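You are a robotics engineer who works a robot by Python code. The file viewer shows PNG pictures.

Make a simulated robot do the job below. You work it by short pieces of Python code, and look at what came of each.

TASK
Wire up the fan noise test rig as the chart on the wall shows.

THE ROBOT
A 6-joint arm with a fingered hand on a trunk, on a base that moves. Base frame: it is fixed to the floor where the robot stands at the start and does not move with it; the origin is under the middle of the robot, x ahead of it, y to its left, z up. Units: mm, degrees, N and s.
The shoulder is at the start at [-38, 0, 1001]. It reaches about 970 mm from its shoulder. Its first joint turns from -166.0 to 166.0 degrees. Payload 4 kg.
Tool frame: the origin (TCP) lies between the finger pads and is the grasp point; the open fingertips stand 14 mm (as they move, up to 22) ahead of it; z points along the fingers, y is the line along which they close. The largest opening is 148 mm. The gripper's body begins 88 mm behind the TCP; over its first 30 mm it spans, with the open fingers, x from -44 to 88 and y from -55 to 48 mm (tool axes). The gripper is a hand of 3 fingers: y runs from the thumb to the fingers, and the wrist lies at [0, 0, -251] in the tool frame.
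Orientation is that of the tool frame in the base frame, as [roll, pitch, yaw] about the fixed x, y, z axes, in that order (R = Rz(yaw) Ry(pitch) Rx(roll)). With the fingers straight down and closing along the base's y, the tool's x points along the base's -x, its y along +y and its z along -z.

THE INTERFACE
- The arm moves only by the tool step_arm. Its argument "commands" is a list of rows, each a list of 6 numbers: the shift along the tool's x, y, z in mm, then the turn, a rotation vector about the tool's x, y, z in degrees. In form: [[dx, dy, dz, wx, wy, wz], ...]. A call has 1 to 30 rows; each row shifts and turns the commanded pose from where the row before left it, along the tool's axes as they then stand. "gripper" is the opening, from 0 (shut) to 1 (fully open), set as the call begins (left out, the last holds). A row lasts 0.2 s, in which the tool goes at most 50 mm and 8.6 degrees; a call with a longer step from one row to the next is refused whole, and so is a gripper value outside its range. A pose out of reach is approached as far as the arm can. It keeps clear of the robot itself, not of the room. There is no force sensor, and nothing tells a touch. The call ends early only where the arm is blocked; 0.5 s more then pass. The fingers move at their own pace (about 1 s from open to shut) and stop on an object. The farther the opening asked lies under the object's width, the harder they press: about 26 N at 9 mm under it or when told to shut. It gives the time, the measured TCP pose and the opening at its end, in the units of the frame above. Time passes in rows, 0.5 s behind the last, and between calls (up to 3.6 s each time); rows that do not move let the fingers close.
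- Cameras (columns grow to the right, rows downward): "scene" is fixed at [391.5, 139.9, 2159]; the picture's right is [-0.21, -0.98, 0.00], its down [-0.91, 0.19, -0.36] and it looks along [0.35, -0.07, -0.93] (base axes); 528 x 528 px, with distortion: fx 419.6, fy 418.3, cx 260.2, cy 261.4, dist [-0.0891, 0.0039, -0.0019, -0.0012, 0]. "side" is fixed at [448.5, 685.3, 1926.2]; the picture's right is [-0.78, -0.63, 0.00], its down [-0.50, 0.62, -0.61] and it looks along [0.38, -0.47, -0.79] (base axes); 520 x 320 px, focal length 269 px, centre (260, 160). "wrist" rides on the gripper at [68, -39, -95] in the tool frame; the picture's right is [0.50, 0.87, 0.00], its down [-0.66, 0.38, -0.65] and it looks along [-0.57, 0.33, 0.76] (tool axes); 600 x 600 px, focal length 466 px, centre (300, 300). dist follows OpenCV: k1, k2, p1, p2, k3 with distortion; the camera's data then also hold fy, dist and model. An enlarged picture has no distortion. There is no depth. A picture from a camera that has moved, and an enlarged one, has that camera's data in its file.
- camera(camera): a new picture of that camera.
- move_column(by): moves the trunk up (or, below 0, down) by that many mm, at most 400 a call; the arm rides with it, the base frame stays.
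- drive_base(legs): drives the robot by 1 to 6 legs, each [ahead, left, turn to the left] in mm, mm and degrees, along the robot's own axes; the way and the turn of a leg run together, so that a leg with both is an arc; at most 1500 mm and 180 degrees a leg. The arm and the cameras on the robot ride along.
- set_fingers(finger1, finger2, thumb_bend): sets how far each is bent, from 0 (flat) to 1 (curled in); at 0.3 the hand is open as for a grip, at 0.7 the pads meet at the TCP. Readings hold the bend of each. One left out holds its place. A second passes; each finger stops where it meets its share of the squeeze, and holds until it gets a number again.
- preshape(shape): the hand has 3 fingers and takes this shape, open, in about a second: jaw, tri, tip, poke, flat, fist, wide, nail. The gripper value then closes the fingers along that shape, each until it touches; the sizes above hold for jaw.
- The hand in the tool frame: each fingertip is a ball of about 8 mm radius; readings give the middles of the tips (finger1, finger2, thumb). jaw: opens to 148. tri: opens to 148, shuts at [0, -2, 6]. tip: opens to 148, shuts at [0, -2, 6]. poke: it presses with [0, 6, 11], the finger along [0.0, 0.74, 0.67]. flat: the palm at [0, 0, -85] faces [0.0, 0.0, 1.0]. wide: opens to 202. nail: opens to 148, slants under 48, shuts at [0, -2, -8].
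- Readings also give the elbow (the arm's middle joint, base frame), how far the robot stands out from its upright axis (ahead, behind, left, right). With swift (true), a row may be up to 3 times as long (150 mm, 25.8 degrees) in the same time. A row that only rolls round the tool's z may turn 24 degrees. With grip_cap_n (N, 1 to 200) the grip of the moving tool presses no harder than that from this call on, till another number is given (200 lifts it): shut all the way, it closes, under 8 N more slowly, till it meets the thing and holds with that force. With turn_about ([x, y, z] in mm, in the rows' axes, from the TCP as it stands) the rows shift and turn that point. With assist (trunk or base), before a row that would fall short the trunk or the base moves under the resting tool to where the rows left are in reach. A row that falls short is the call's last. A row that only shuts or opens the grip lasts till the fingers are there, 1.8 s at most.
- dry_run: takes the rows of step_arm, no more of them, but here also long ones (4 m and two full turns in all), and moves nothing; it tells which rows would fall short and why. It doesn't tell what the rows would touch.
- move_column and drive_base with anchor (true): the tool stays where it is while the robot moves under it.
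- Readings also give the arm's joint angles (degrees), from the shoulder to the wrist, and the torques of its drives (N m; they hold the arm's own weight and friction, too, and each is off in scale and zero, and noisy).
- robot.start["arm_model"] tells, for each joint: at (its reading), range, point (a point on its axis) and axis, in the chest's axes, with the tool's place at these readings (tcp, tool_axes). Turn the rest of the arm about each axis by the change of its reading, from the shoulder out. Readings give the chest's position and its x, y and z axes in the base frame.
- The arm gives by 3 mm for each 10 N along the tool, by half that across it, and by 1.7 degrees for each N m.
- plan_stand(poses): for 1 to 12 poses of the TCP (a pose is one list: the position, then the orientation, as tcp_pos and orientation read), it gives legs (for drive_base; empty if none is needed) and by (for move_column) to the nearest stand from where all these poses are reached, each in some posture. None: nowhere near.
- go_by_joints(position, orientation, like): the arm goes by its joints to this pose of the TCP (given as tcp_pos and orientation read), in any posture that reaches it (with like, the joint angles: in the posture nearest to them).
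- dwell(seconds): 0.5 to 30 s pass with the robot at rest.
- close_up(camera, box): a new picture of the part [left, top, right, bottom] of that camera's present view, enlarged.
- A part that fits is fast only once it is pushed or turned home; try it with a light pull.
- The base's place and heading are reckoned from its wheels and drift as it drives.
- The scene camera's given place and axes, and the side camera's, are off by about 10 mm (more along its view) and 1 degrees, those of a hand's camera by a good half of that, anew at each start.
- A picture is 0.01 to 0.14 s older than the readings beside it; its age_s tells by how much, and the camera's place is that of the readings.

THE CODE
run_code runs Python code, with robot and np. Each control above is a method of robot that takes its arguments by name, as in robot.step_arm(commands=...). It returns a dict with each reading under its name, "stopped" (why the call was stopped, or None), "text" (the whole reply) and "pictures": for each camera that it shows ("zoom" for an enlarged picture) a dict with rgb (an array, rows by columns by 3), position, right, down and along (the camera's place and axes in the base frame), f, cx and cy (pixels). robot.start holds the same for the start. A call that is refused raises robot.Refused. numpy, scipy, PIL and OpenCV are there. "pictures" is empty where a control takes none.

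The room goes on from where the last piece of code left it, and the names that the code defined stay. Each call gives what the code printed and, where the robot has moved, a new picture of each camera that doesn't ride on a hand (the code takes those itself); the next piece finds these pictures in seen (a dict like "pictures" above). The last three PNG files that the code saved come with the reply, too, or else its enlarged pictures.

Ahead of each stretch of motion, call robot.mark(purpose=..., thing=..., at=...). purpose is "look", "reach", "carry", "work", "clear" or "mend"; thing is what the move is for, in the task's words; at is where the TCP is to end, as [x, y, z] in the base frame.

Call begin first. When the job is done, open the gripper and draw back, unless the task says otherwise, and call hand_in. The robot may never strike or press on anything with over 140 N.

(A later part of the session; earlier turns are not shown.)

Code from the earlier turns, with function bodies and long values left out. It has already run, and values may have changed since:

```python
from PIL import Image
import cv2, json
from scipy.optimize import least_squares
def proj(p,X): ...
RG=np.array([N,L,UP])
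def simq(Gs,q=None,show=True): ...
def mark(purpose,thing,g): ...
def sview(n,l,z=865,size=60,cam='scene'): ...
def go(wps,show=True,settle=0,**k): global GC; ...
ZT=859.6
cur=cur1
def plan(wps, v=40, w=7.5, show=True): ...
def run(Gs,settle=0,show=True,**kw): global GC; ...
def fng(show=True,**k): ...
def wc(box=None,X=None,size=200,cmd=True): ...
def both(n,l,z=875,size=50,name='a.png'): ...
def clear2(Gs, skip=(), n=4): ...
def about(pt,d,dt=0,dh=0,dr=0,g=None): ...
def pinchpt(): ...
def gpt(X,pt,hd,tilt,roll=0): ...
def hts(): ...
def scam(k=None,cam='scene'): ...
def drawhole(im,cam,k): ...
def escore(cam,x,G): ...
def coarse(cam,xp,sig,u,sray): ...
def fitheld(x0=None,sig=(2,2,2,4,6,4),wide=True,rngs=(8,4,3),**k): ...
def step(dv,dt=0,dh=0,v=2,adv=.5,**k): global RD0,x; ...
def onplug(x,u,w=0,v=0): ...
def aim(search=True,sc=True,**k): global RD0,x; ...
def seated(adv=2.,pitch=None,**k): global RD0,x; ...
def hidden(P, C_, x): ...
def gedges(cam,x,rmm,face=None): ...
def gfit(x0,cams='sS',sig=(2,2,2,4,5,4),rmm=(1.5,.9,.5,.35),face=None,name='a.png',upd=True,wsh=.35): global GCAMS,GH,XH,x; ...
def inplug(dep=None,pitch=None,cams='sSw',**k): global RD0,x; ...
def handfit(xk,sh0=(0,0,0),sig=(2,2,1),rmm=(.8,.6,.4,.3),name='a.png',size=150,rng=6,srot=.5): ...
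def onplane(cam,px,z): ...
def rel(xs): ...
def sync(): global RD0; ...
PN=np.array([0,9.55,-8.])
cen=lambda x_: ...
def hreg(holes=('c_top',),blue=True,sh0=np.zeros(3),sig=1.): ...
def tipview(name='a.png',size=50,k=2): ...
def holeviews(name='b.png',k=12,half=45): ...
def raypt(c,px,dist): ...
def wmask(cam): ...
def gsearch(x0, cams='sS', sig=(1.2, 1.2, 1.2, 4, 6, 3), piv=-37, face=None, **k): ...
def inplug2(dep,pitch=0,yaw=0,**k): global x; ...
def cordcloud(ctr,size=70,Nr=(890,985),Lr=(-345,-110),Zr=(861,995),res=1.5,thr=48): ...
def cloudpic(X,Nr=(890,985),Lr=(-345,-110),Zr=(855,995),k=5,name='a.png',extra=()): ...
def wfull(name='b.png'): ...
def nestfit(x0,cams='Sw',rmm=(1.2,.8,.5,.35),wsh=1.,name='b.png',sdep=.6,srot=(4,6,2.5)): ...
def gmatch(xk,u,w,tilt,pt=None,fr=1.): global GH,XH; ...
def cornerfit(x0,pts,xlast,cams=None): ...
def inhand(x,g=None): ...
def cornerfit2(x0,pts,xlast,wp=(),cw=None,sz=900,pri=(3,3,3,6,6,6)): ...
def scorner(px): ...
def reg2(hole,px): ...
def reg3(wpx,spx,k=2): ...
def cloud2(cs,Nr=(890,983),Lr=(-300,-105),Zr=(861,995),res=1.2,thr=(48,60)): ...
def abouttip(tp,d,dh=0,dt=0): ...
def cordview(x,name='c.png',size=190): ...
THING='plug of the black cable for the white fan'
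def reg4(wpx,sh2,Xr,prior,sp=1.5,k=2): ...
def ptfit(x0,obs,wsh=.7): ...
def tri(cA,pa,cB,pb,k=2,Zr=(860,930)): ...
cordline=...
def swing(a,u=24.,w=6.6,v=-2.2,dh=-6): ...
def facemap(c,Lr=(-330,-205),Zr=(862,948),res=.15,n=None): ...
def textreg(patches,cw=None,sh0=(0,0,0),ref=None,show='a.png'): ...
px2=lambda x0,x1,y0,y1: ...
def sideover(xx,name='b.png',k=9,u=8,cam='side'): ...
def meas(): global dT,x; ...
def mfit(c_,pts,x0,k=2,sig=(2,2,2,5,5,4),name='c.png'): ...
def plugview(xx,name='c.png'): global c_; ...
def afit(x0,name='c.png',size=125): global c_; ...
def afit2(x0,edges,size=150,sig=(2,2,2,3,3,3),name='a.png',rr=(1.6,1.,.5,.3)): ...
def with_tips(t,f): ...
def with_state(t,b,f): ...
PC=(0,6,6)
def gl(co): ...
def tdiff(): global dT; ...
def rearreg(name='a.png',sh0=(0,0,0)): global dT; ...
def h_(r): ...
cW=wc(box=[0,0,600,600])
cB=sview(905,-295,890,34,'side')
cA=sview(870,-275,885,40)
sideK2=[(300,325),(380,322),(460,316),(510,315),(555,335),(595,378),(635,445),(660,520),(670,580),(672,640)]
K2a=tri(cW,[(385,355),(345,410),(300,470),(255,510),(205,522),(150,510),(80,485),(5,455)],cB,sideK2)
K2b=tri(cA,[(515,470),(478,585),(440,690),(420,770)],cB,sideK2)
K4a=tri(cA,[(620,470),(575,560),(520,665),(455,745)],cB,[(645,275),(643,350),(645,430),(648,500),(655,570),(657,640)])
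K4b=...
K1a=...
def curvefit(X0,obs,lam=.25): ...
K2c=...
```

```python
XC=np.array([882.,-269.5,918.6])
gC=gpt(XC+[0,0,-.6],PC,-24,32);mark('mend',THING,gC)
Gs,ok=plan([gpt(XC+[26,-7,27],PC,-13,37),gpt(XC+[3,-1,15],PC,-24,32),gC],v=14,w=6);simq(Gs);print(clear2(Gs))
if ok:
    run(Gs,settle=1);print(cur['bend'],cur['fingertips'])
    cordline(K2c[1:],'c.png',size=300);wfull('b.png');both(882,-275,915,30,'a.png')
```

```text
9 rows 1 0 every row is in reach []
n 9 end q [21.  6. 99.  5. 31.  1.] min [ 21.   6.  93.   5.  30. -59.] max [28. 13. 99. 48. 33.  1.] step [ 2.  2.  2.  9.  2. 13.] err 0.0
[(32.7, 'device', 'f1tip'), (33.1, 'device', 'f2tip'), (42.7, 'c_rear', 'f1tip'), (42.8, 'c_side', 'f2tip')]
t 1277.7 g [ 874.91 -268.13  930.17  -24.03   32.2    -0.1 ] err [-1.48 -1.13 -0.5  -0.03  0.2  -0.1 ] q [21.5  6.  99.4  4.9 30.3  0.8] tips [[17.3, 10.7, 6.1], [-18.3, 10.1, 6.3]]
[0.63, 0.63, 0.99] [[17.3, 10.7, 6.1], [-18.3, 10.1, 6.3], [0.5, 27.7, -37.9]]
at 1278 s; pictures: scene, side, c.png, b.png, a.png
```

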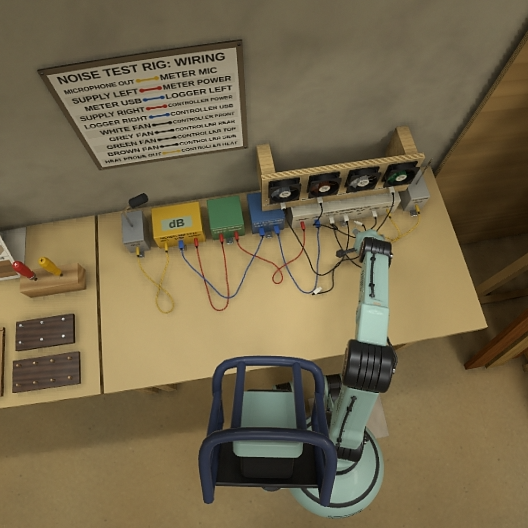

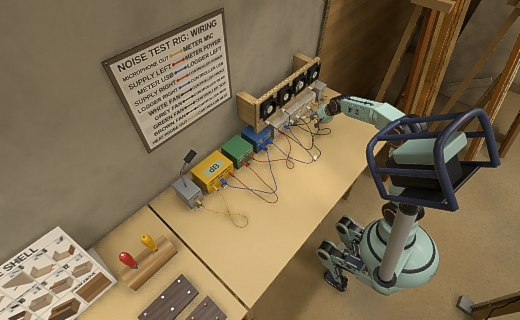

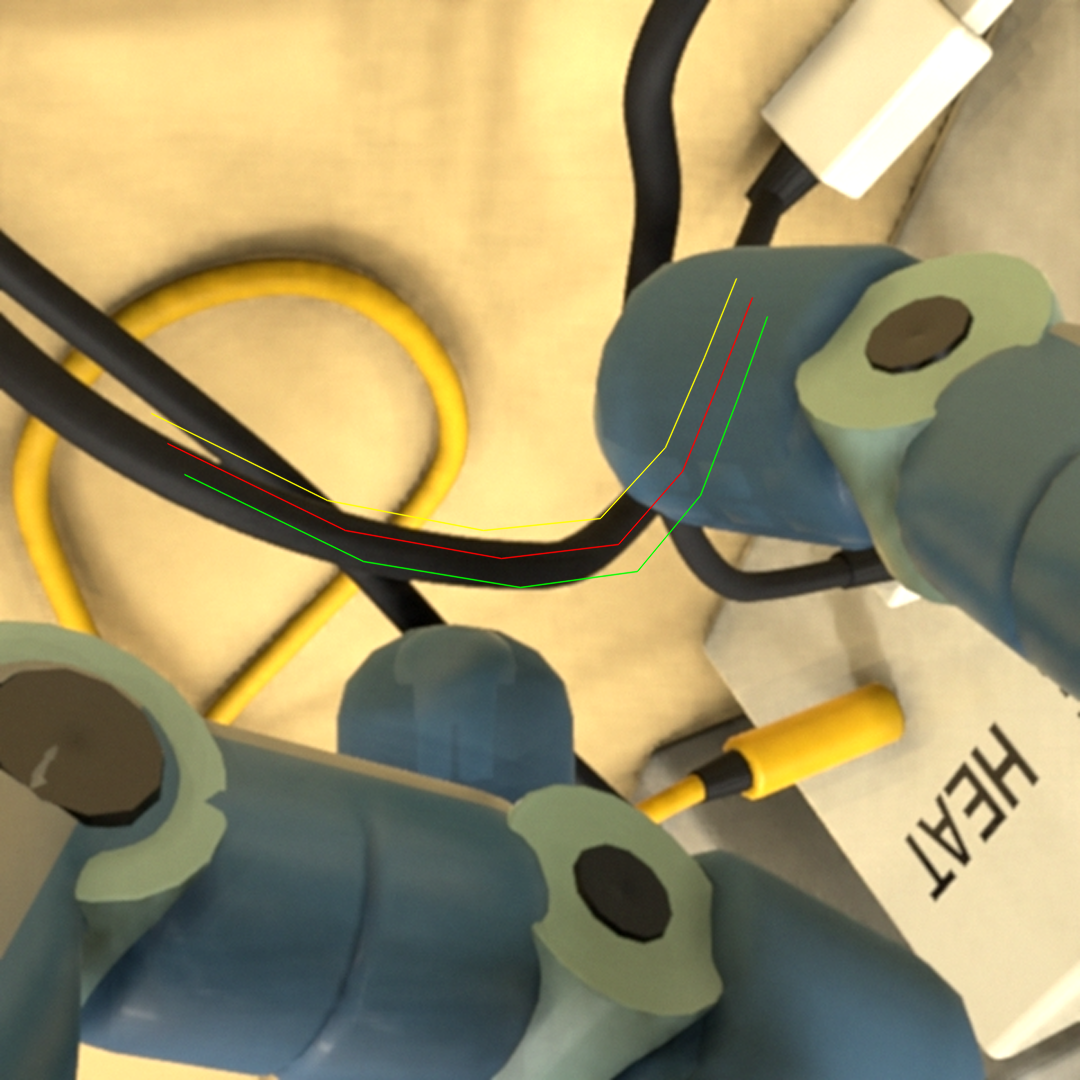

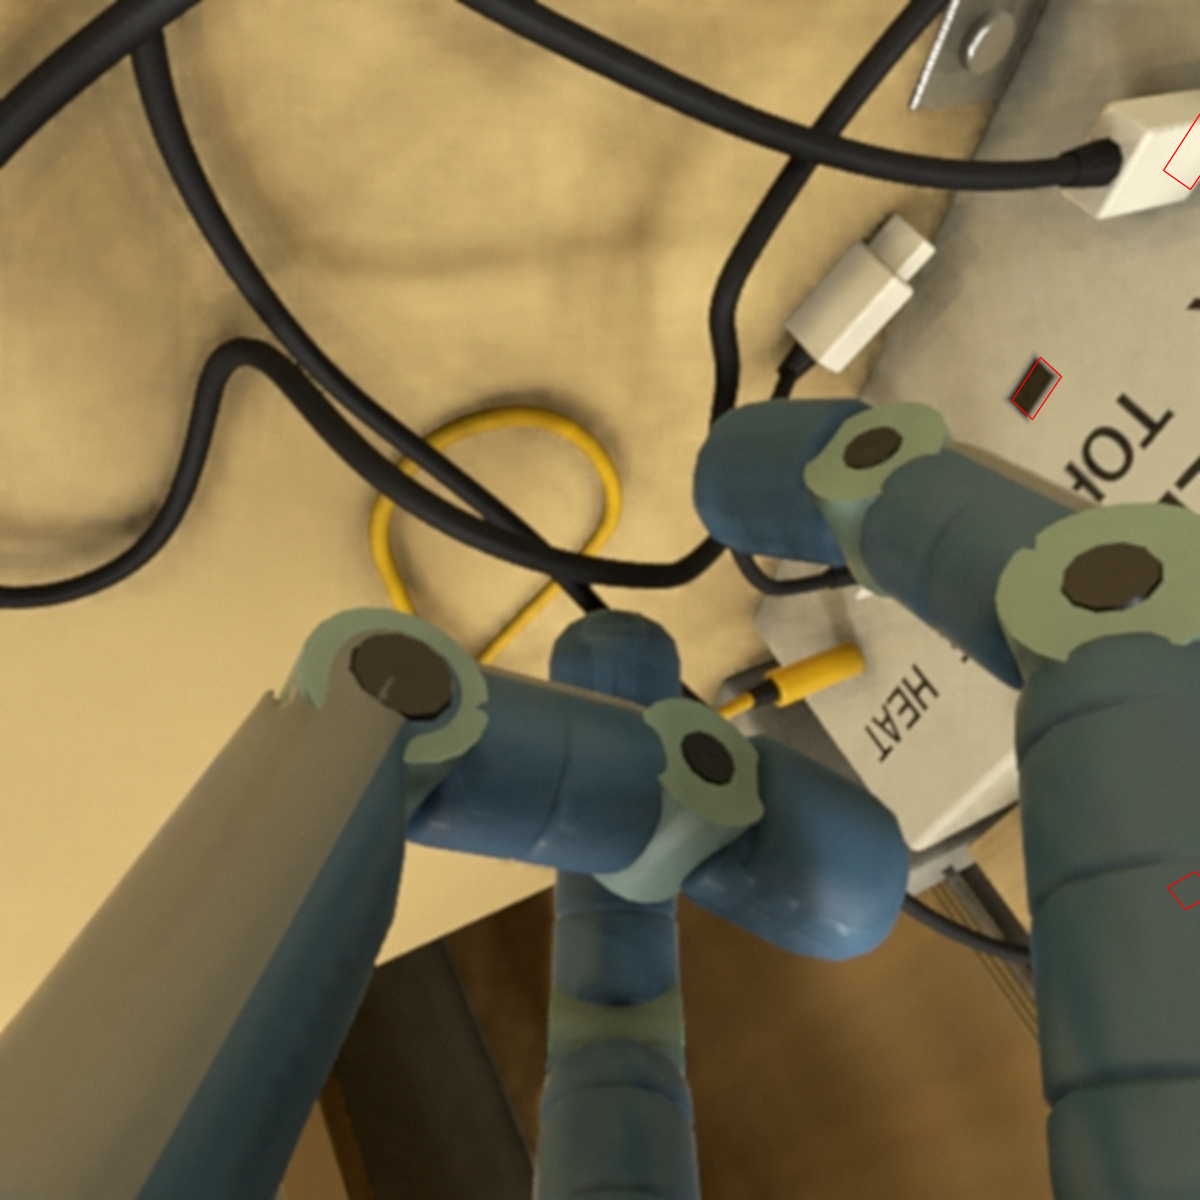

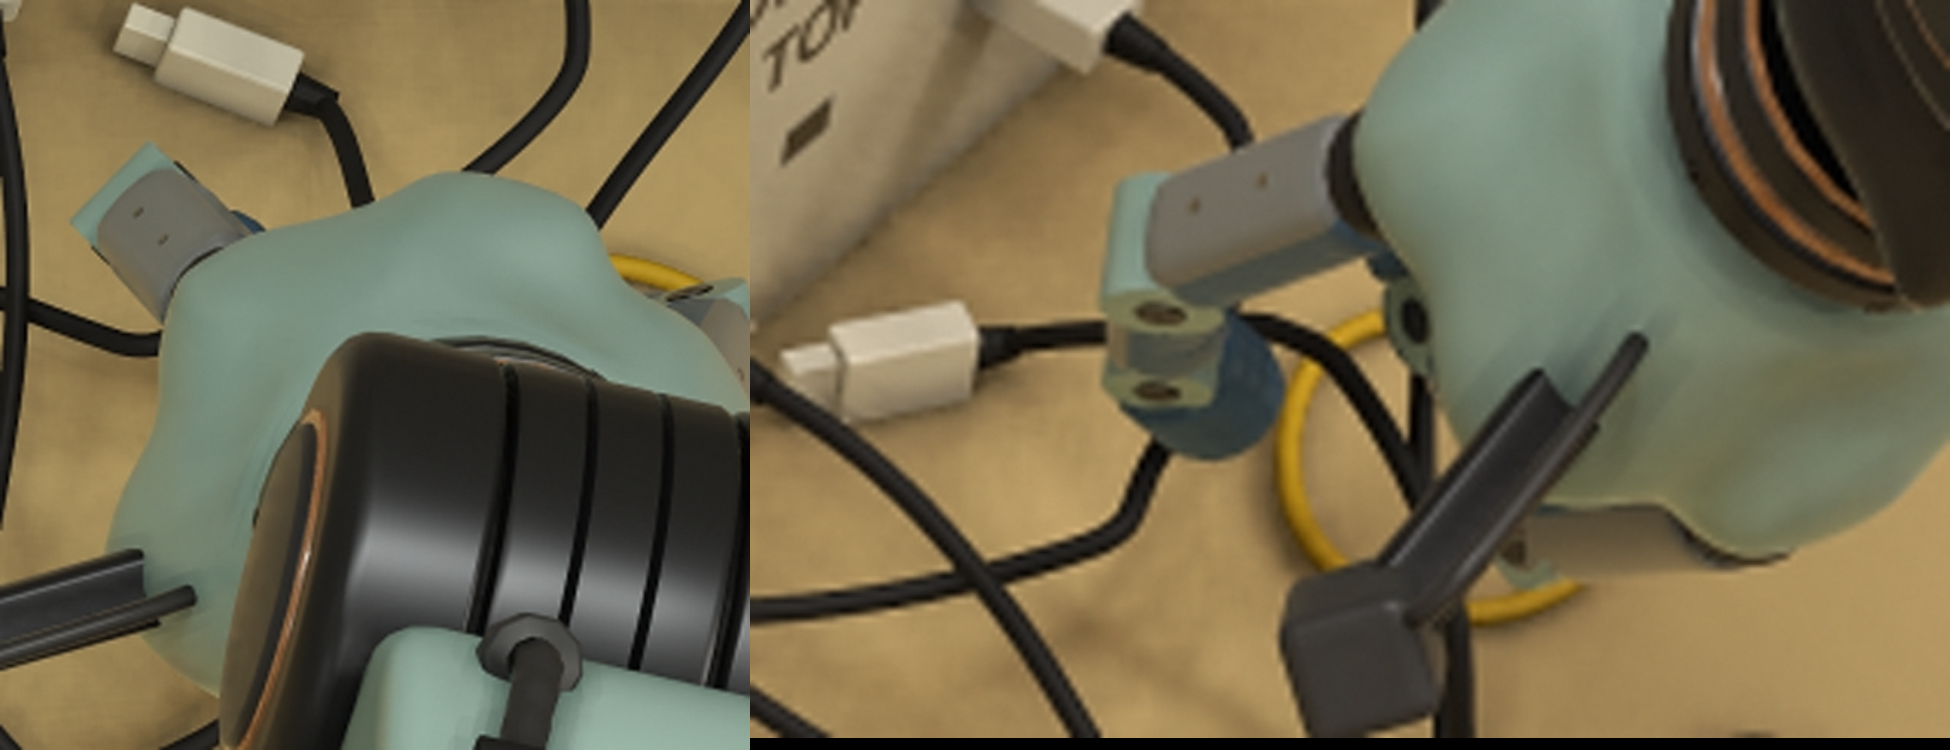

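```python
fng(a=.725,b=.725);cordline(K2c[1:],'a.png',size=260)
pp=pinchpt()
wp=[gpt(XC+[4,0,13],pp,-24,32),gpt(np.array([897,-260,965.]),pp,-24,32),gpt(np.array([893,-252,1008.]),pp,-24,32),gpt(np.array([835,-259,1020.]),pp,-32,32),gpt(np.array([778,-295,1008.]),pp,-54,32),gpt(np.array([757,-383,982.]),pp,-80,32)]
mark('mend',THING,wp[-1])
Gs,ok=plan(wp,v=20,w=5.5);simq(Gs);print(clear2(Gs))
if ok and cur['fingertips'][0][0]-cur['fingertips'][1][0]<22: run(Gs,settle=4)
wfull('b.png');both(765,-420,900,60,'c.png')
```

```text
t 1278.9 bend [0.7, 0.7, 1.0] [[7.7, 3.4, 4.5], [-8.6, 3.4, 4.9], [-0.2, 28.1, -39.6]] w 37.4
19 rows 1 0 every row is in reach []
n 19 end q [ 28.   3.  93. -24.  55.  65.] min [ 20.  -7.  87. -24.  32.   1.] max [ 28.   6. 101.   5.  55.  65.] step [1. 3. 3. 4. 3. 7.] err 0.0
[(58.0, 'table', 'f2tip'), (58.3, 'table', 'f1tip'), (72.5, 'c_rear', 'f1tip'), (75.5, 'device', 'f1tip')]
t 1283.6 g [ 754.26 -381.06  994.95  -79.93   31.8     0.1 ] err [-2.62 -1.34  0.01  0.07 -0.2   0.1 ] q [ 28.1   2.8  93.6 -23.4  54.4  64.4] tips [[7.7, 3.4, 4.5], [-8.6, 3.4, 4.9]]
at 1284 s; pictures: scene, side, a.png, b.png, c.png
```

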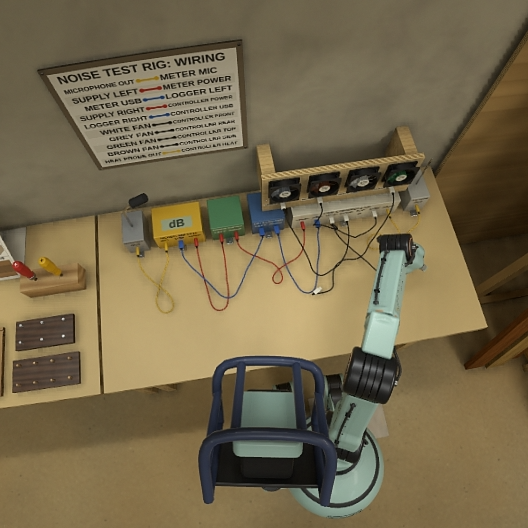

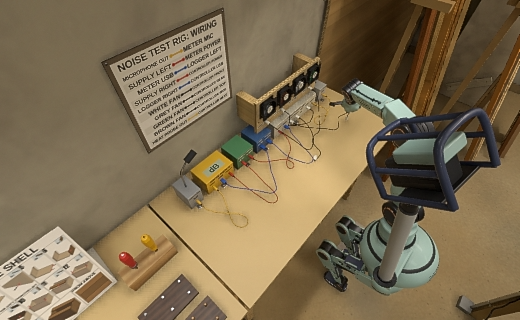

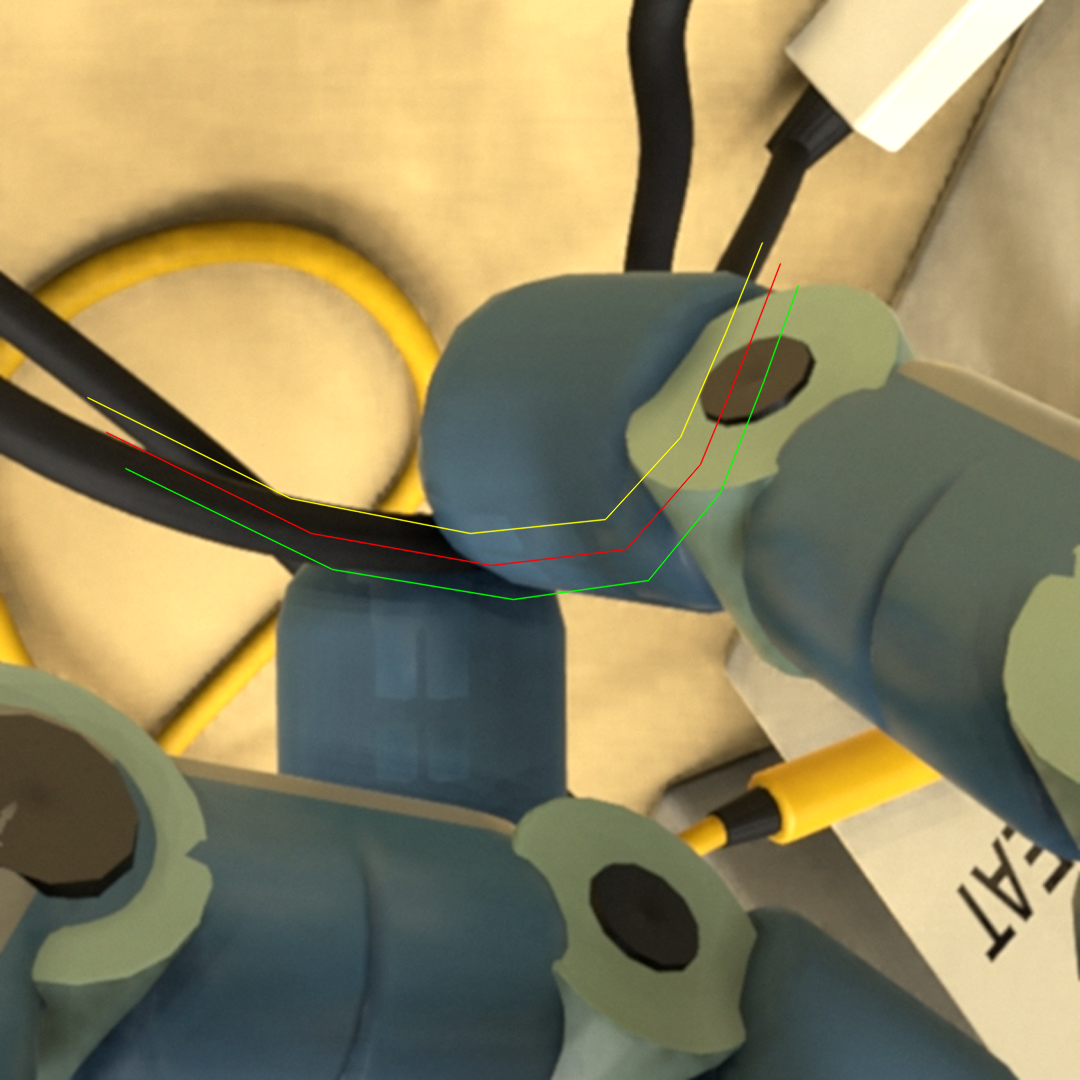

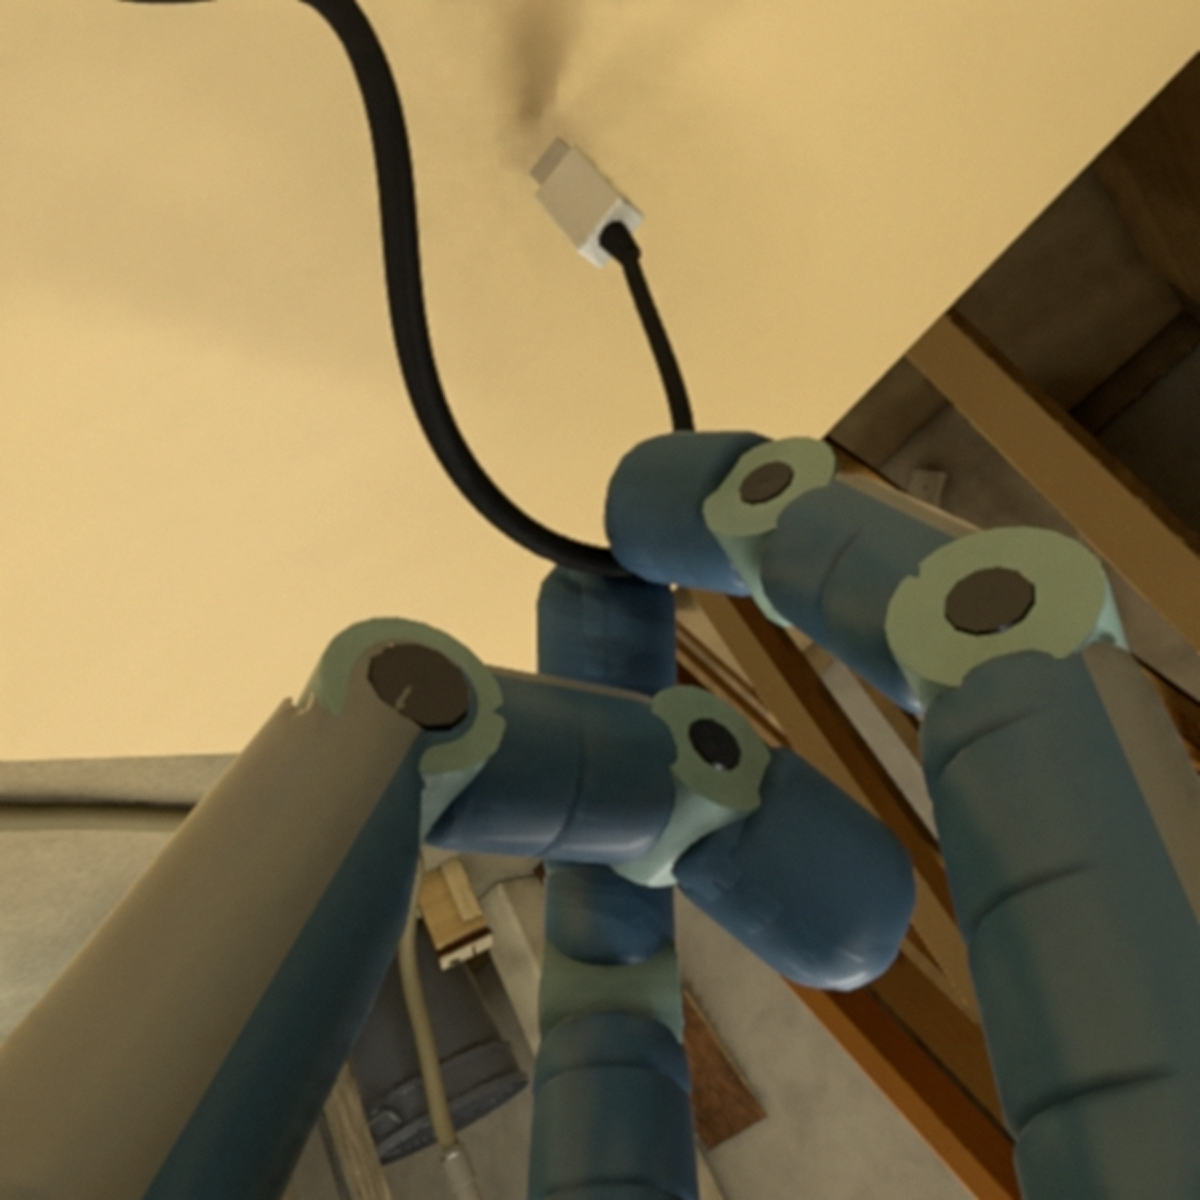

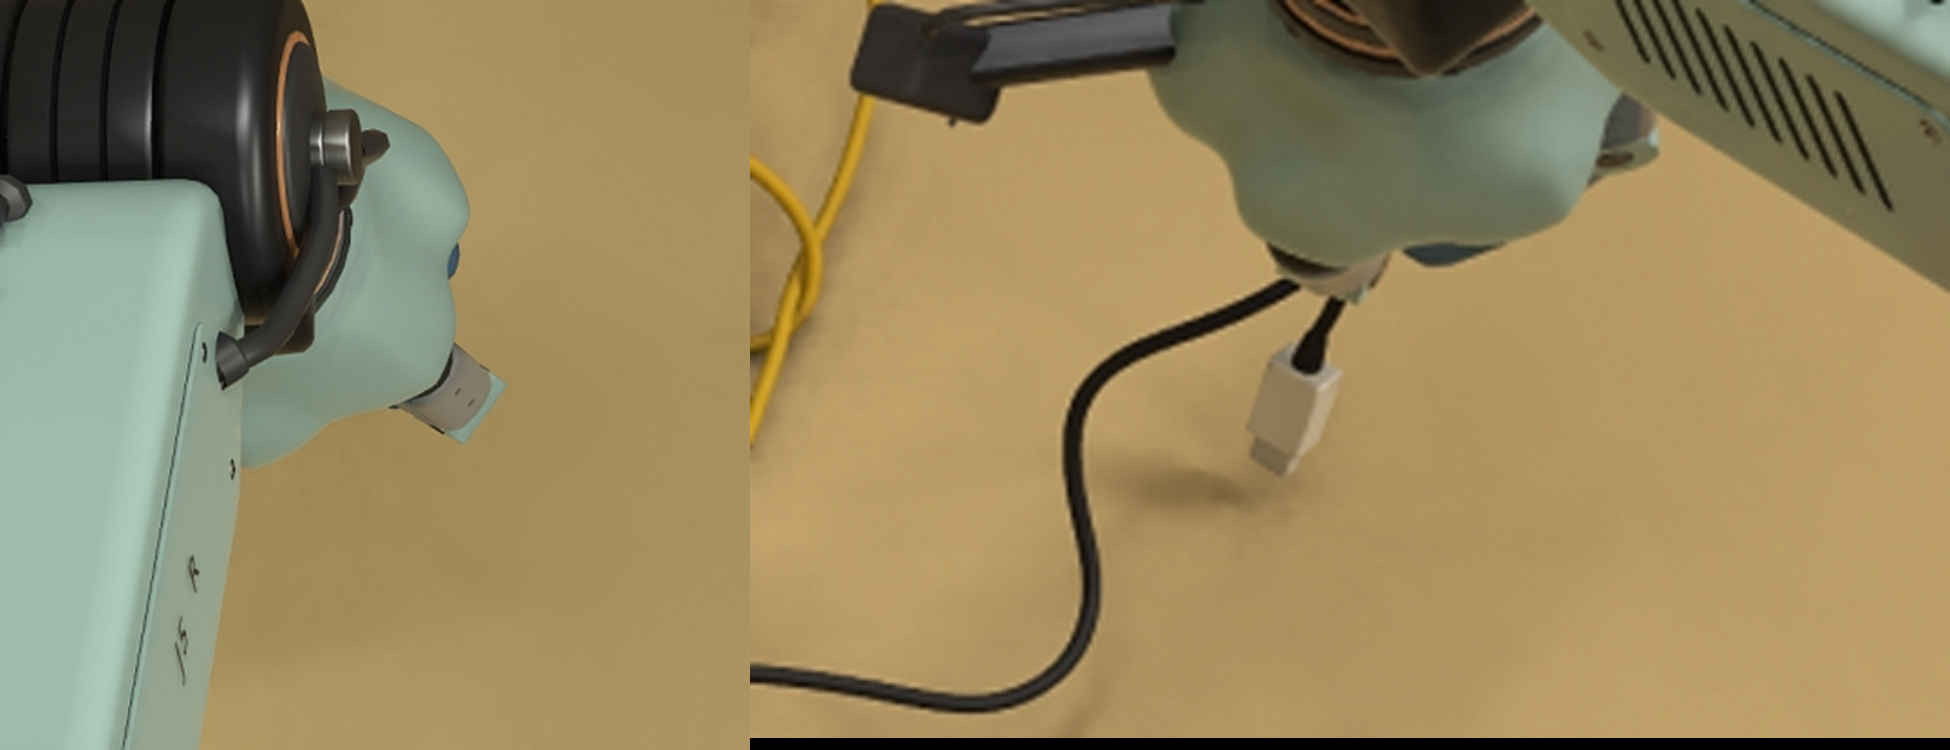

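```python
wp=[gpt(np.array(p_,float),pp,h_,32) for p_,h_ in (((758,-378,971),-80),((762,-362,957),-81),((767,-340,935),-83),((769,-318,910),-85),((766,-302,888),-87),((763,-296,877),-88))]
mark('mend',THING,wp[-1])
Gs,ok=plan(wp,v=12,w=4.5);simq(Gs);print(clear2(Gs))
if ok: run(Gs,settle=1)
wfull('b.png');both(765,-400,870,55,'a.png')
```

```text
14 rows 1 0 every row is in reach []
n 14 end q [ 14.   7. 104. -36.  52.  96.] min [ 14.   3.  94. -36.  52.  66.] max [ 27.   7. 104. -24.  54.  96.] step [1. 0. 1. 1. 1. 3.] err 0.0
[(8.6, 'table', 'f2tip'), (8.9, 'table', 'f1tip'), (26.8, 'table', 'thpip'), (64.7, 'table', 'cam')]
t 1287.2 g [ 761.32 -294.23  889.26  -88.03   32.      0.1 ] err [-2.02 -1.5  -0.68 -0.03  0.    0.1 ] q [ 13.8   6.8 104.9 -35.9  52.1  96.2] tips [[7.7, 3.4, 4.5], [-8.6, 3.4, 4.9]]
at 1287 s; pictures: scene, side, b.png, a.png
```

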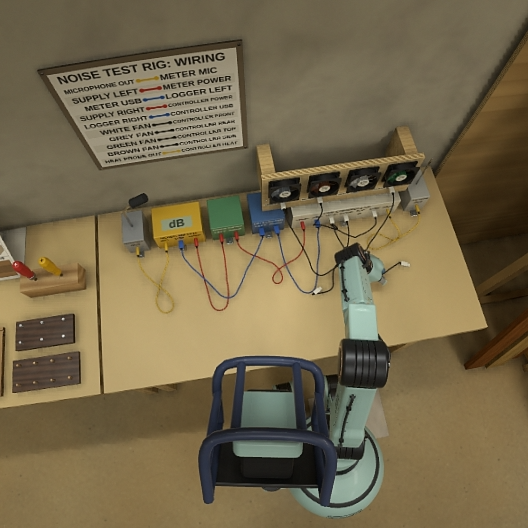

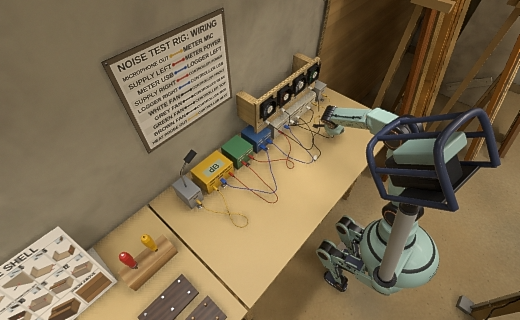

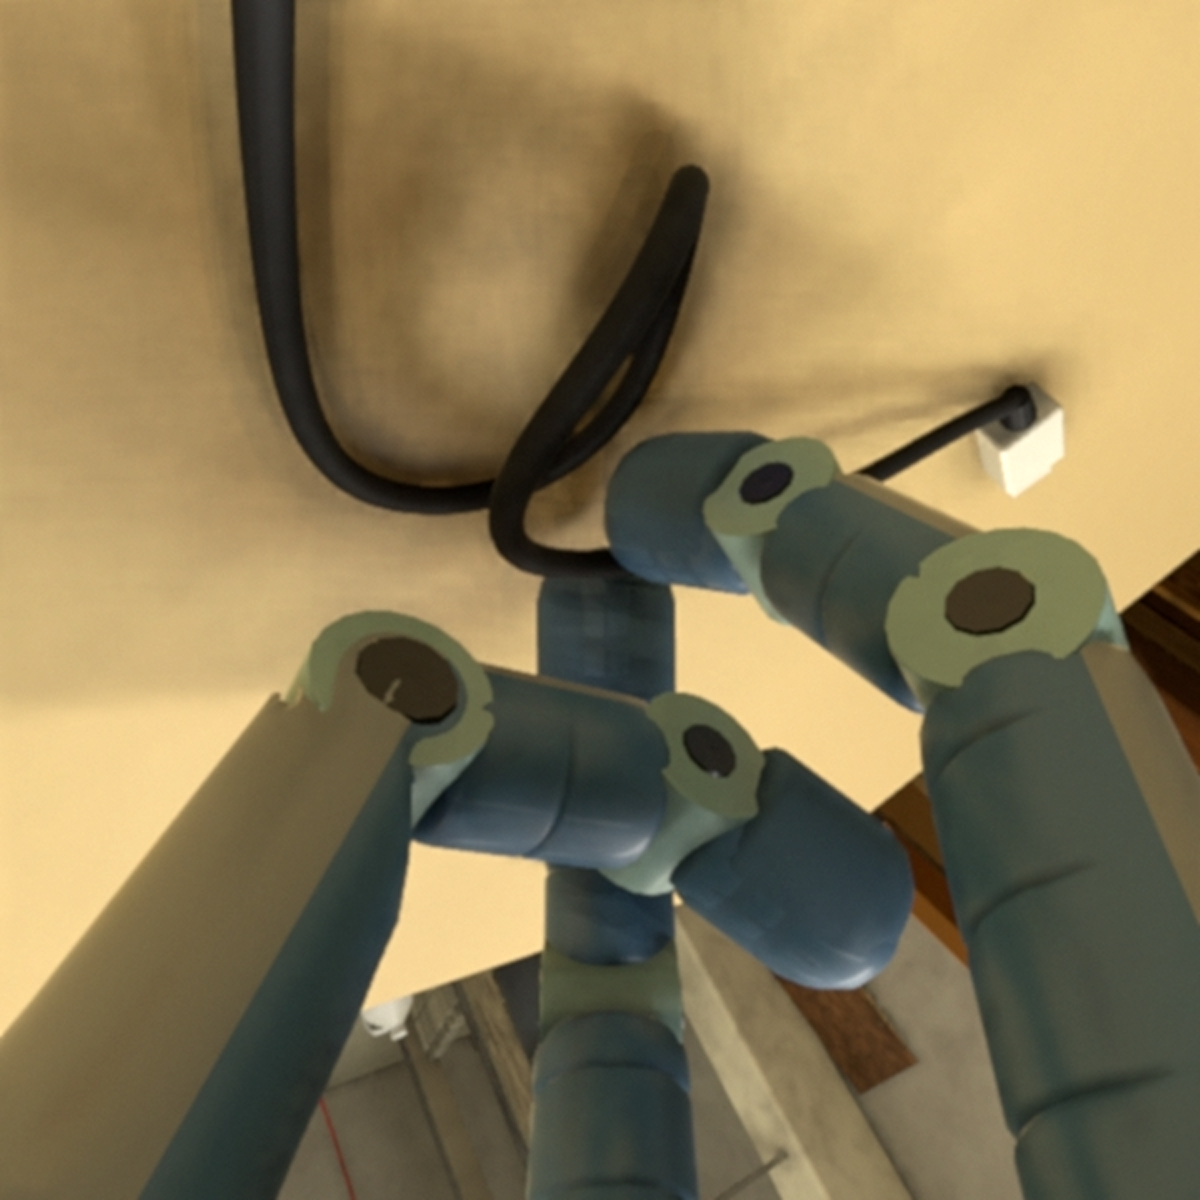

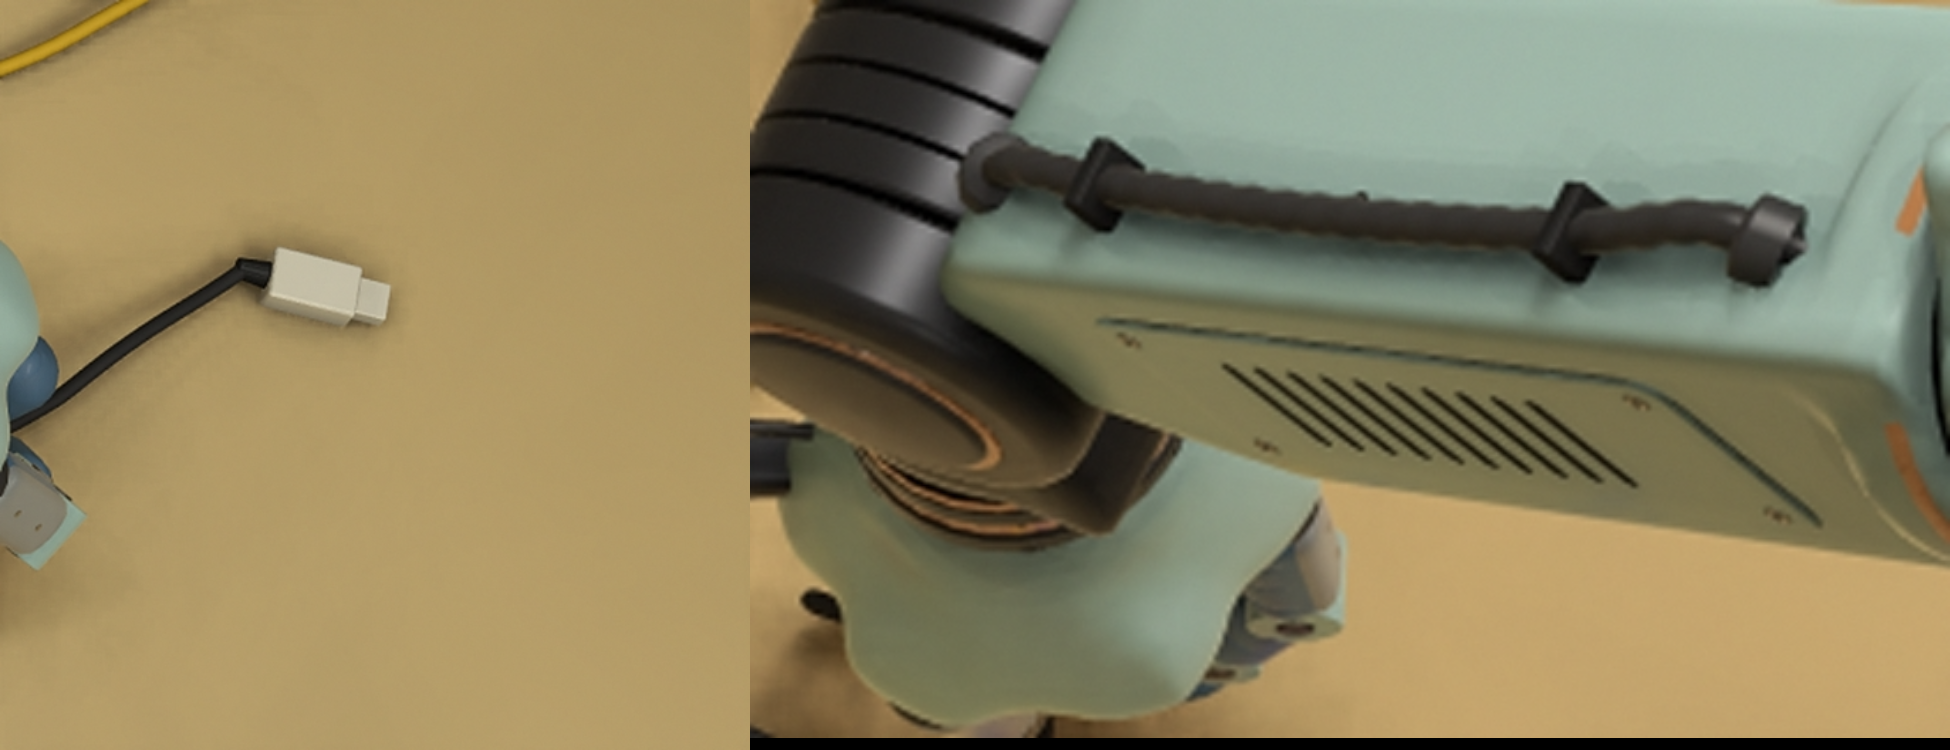

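```python
wp=[about(pp,np.array([0,-1,25.])),about(pp,np.array([4,-12,58.]),dh=-5),about(pp,np.array([22,-55,64.]),dh=-22,dt=-2)]
mark('clear',THING,wp[-1])
fng(a=.4,b=.5)
Gs,ok=plan(wp,v=20,w=5);run(Gs,settle=0)
xk=gfit(np.r_[784,-411,ZT+4.5,-115,0,0],'w',sig=(3,3,.3,4,.1,.1),rmm=(3,2,1.5,1.2,.9,.5,.35),upd=False,name='b.png');print(xk);wfull('a.png')
```

```text
t 1288.5 bend [0.52, 0.56, 1.0] [[35.0, 20.1, 8.5], [-30.2, 17.0, 6.4], [0.0, 27.9, -39.5]] w 46.2
9 rows 1 0 every row is in reach []
t 1290.7 g [ 783.89 -347.68  954.38 -110.03   30.      0.  ] err [-2.49  0.85  0.33 -0.03  0.    0.  ] q [ 20.3  16.5  78.1 -26.5  74.9  97.5] tips [[55.7, 32.1, 5.9], [-37.8, 22.7, 5.9]]
plug rel [-200.51 -133.06  -35.47] ypr [-115.93   -0.47    0.02] sd [0.37 0.39 0.25 0.11 0.19 0.1 ] n [68] wrist off [ 0.   -0.01  0.08]
[ 783.79 -411.86  864.03 -115.93   -0.47    0.02]
at 1291 s; pictures: scene, side, b.png, a.png
```

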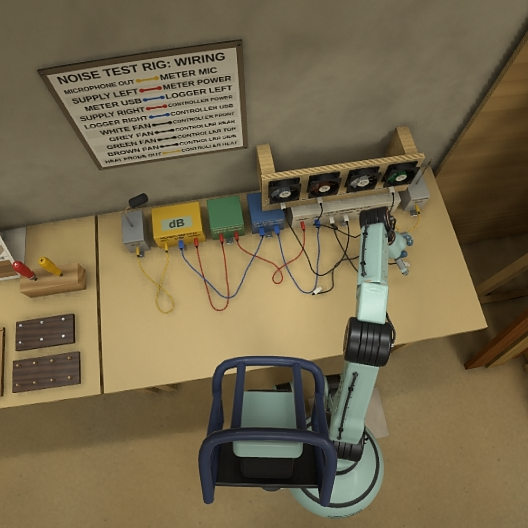

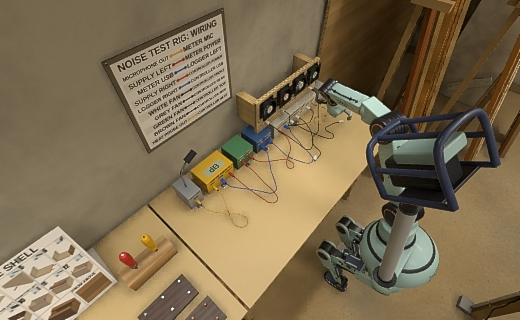

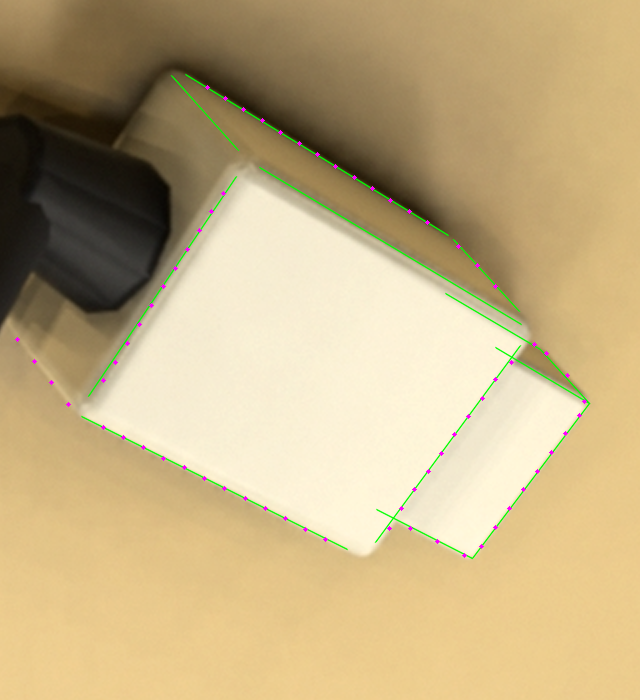

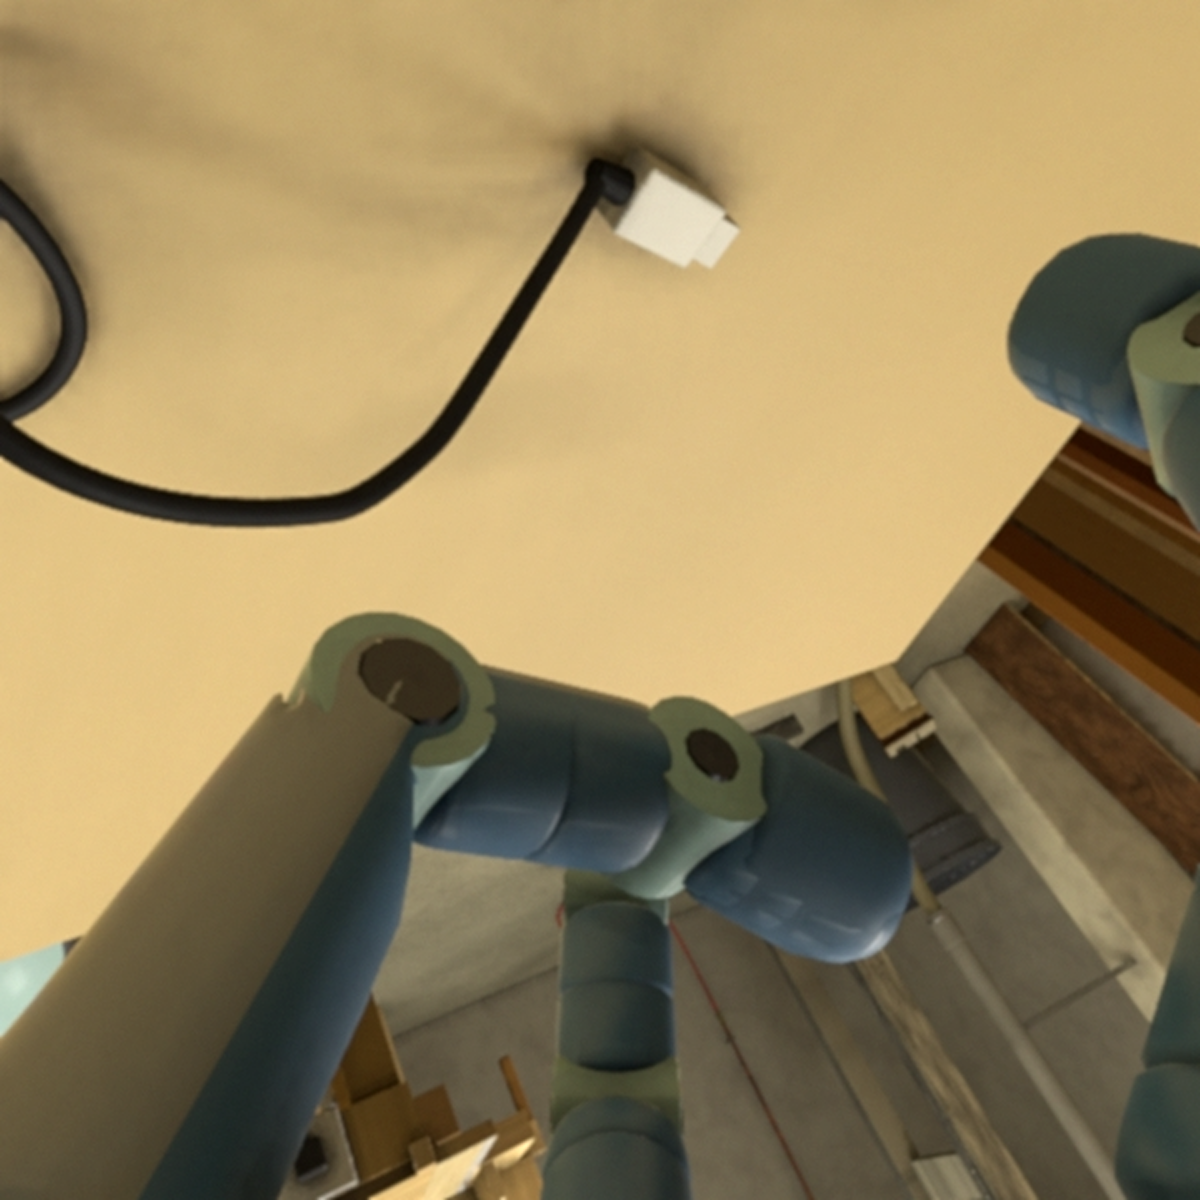

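```python
xk[4:]=0;xk[2]=ZT+4.5
gP=gpt(onplug(xk,6.2,7.0,-.3),PN,xk[3]-2,30);mark('reach',THING,gP)
Gs,ok=plan([gpt(onplug(xk,16,56),PN,xk[3]-2,30)],v=9,w=4)
run(Gs,gripper=.15,grip_cap_n=8,settle=1);fng(t=1)
xw=afit2(xk,('lD','RD','Rr','rU','FU','Fl'),size=120,sig=(3,3,2,3,2,2),name='c.png',rr=(3.5,2.5,1.2,.6,.3));print(xw-xk)
x=gfit(xk,'w',sig=(2,2,.3,5,.5,.5),upd=False,name='b.png');print(x-xk)
if np.abs(x[:3]-xk[:3]).max()<2.5:
    xk=np.r_[(x[:2]+xw[:2])/2,ZT+4.5,(x[3]+xw[3])/2,0,0]
    gP=gpt(onplug(xk,6.2,7.0,-.3),PN,xk[3]-2,30)
    go([gpt(onplug(xk,12,26),PN,xk[3]-2,30),gpt(onplug(xk,7.5,13),PN,xk[3]-2,30),gP],cmd=True,v=9,w=6,settle=1)
    x=gfit(xk,'w',sig=(2,2,.3,5,.5,.5),upd=False);print(x-xk,rel(x),hts(),cur['bend'])
```

```text
9 rows 1 0 every row is in reach []
t 1293.1 g [ 788.77 -398.54  920.18 -118.03   30.1    -0.3 ] err [-1.97 -0.84  1.11 -0.11  0.1  -0.3 ] q [ 24.9  24.8  70.5 -25.3  76.3 100.2] tips [[17.3, 9.3, -8.7], [-16.6, 9.5, -8.0]]
t 1294.4 bend [0.69, 0.69, 0.88] [[17.3, 9.3, -8.7], [-16.6, 9.5, -8.0], [-0.5, 1.3, -15.4]] w 5.0
{'Rr': 28, 'rU': 28, 'FU': 28, 'Fl': 20} sd [0.15 0.15 0.19 0.44 0.46 0.5 ] rms 0.031
[-0.1   0.67 -0.59  0.96 -0.16 -0.48]
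plug rel [-201.11 -132.33  -35.9 ] ypr [-115.91   -0.78   -0.33] sd [0.45 0.39 0.42 0.28 0.3  0.33] n [74] wrist off [-0.02  0.02 -0.48]
[-0.61  0.73 -0.49  0.02 -0.78 -0.33]
t 1296.4 g [ 792.58 -388.94  870.88 -117.53   30.1    -0.3 ] err [-1.62 -0.97  0.81 -0.1   0.1  -0.3 ] q [ 23.3  26.5  75.7 -26.4  70.5 104.5] tips [[17.3, 9.3, -8.7], [-16.6, 9.5, -8.0]]
plug rel [-199.98 -132.09  -35.51] ypr [-116.9    -1.61    0.37] sd [0.51 0.4  0.46 0.27 0.21 0.48] n [36] wrist off [0.03 0.   0.56]
[ 0.88  0.26 -0.1  -1.46 -1.61  0.37] [[6.2, 15.8, 6.8], [6.5, -18.1, 6.5]] [12.7  12.37 50.02] [0.69, 0.69, 1.0]
at 1296 s; pictures: scene, side, c.png, b.png, a.png
```

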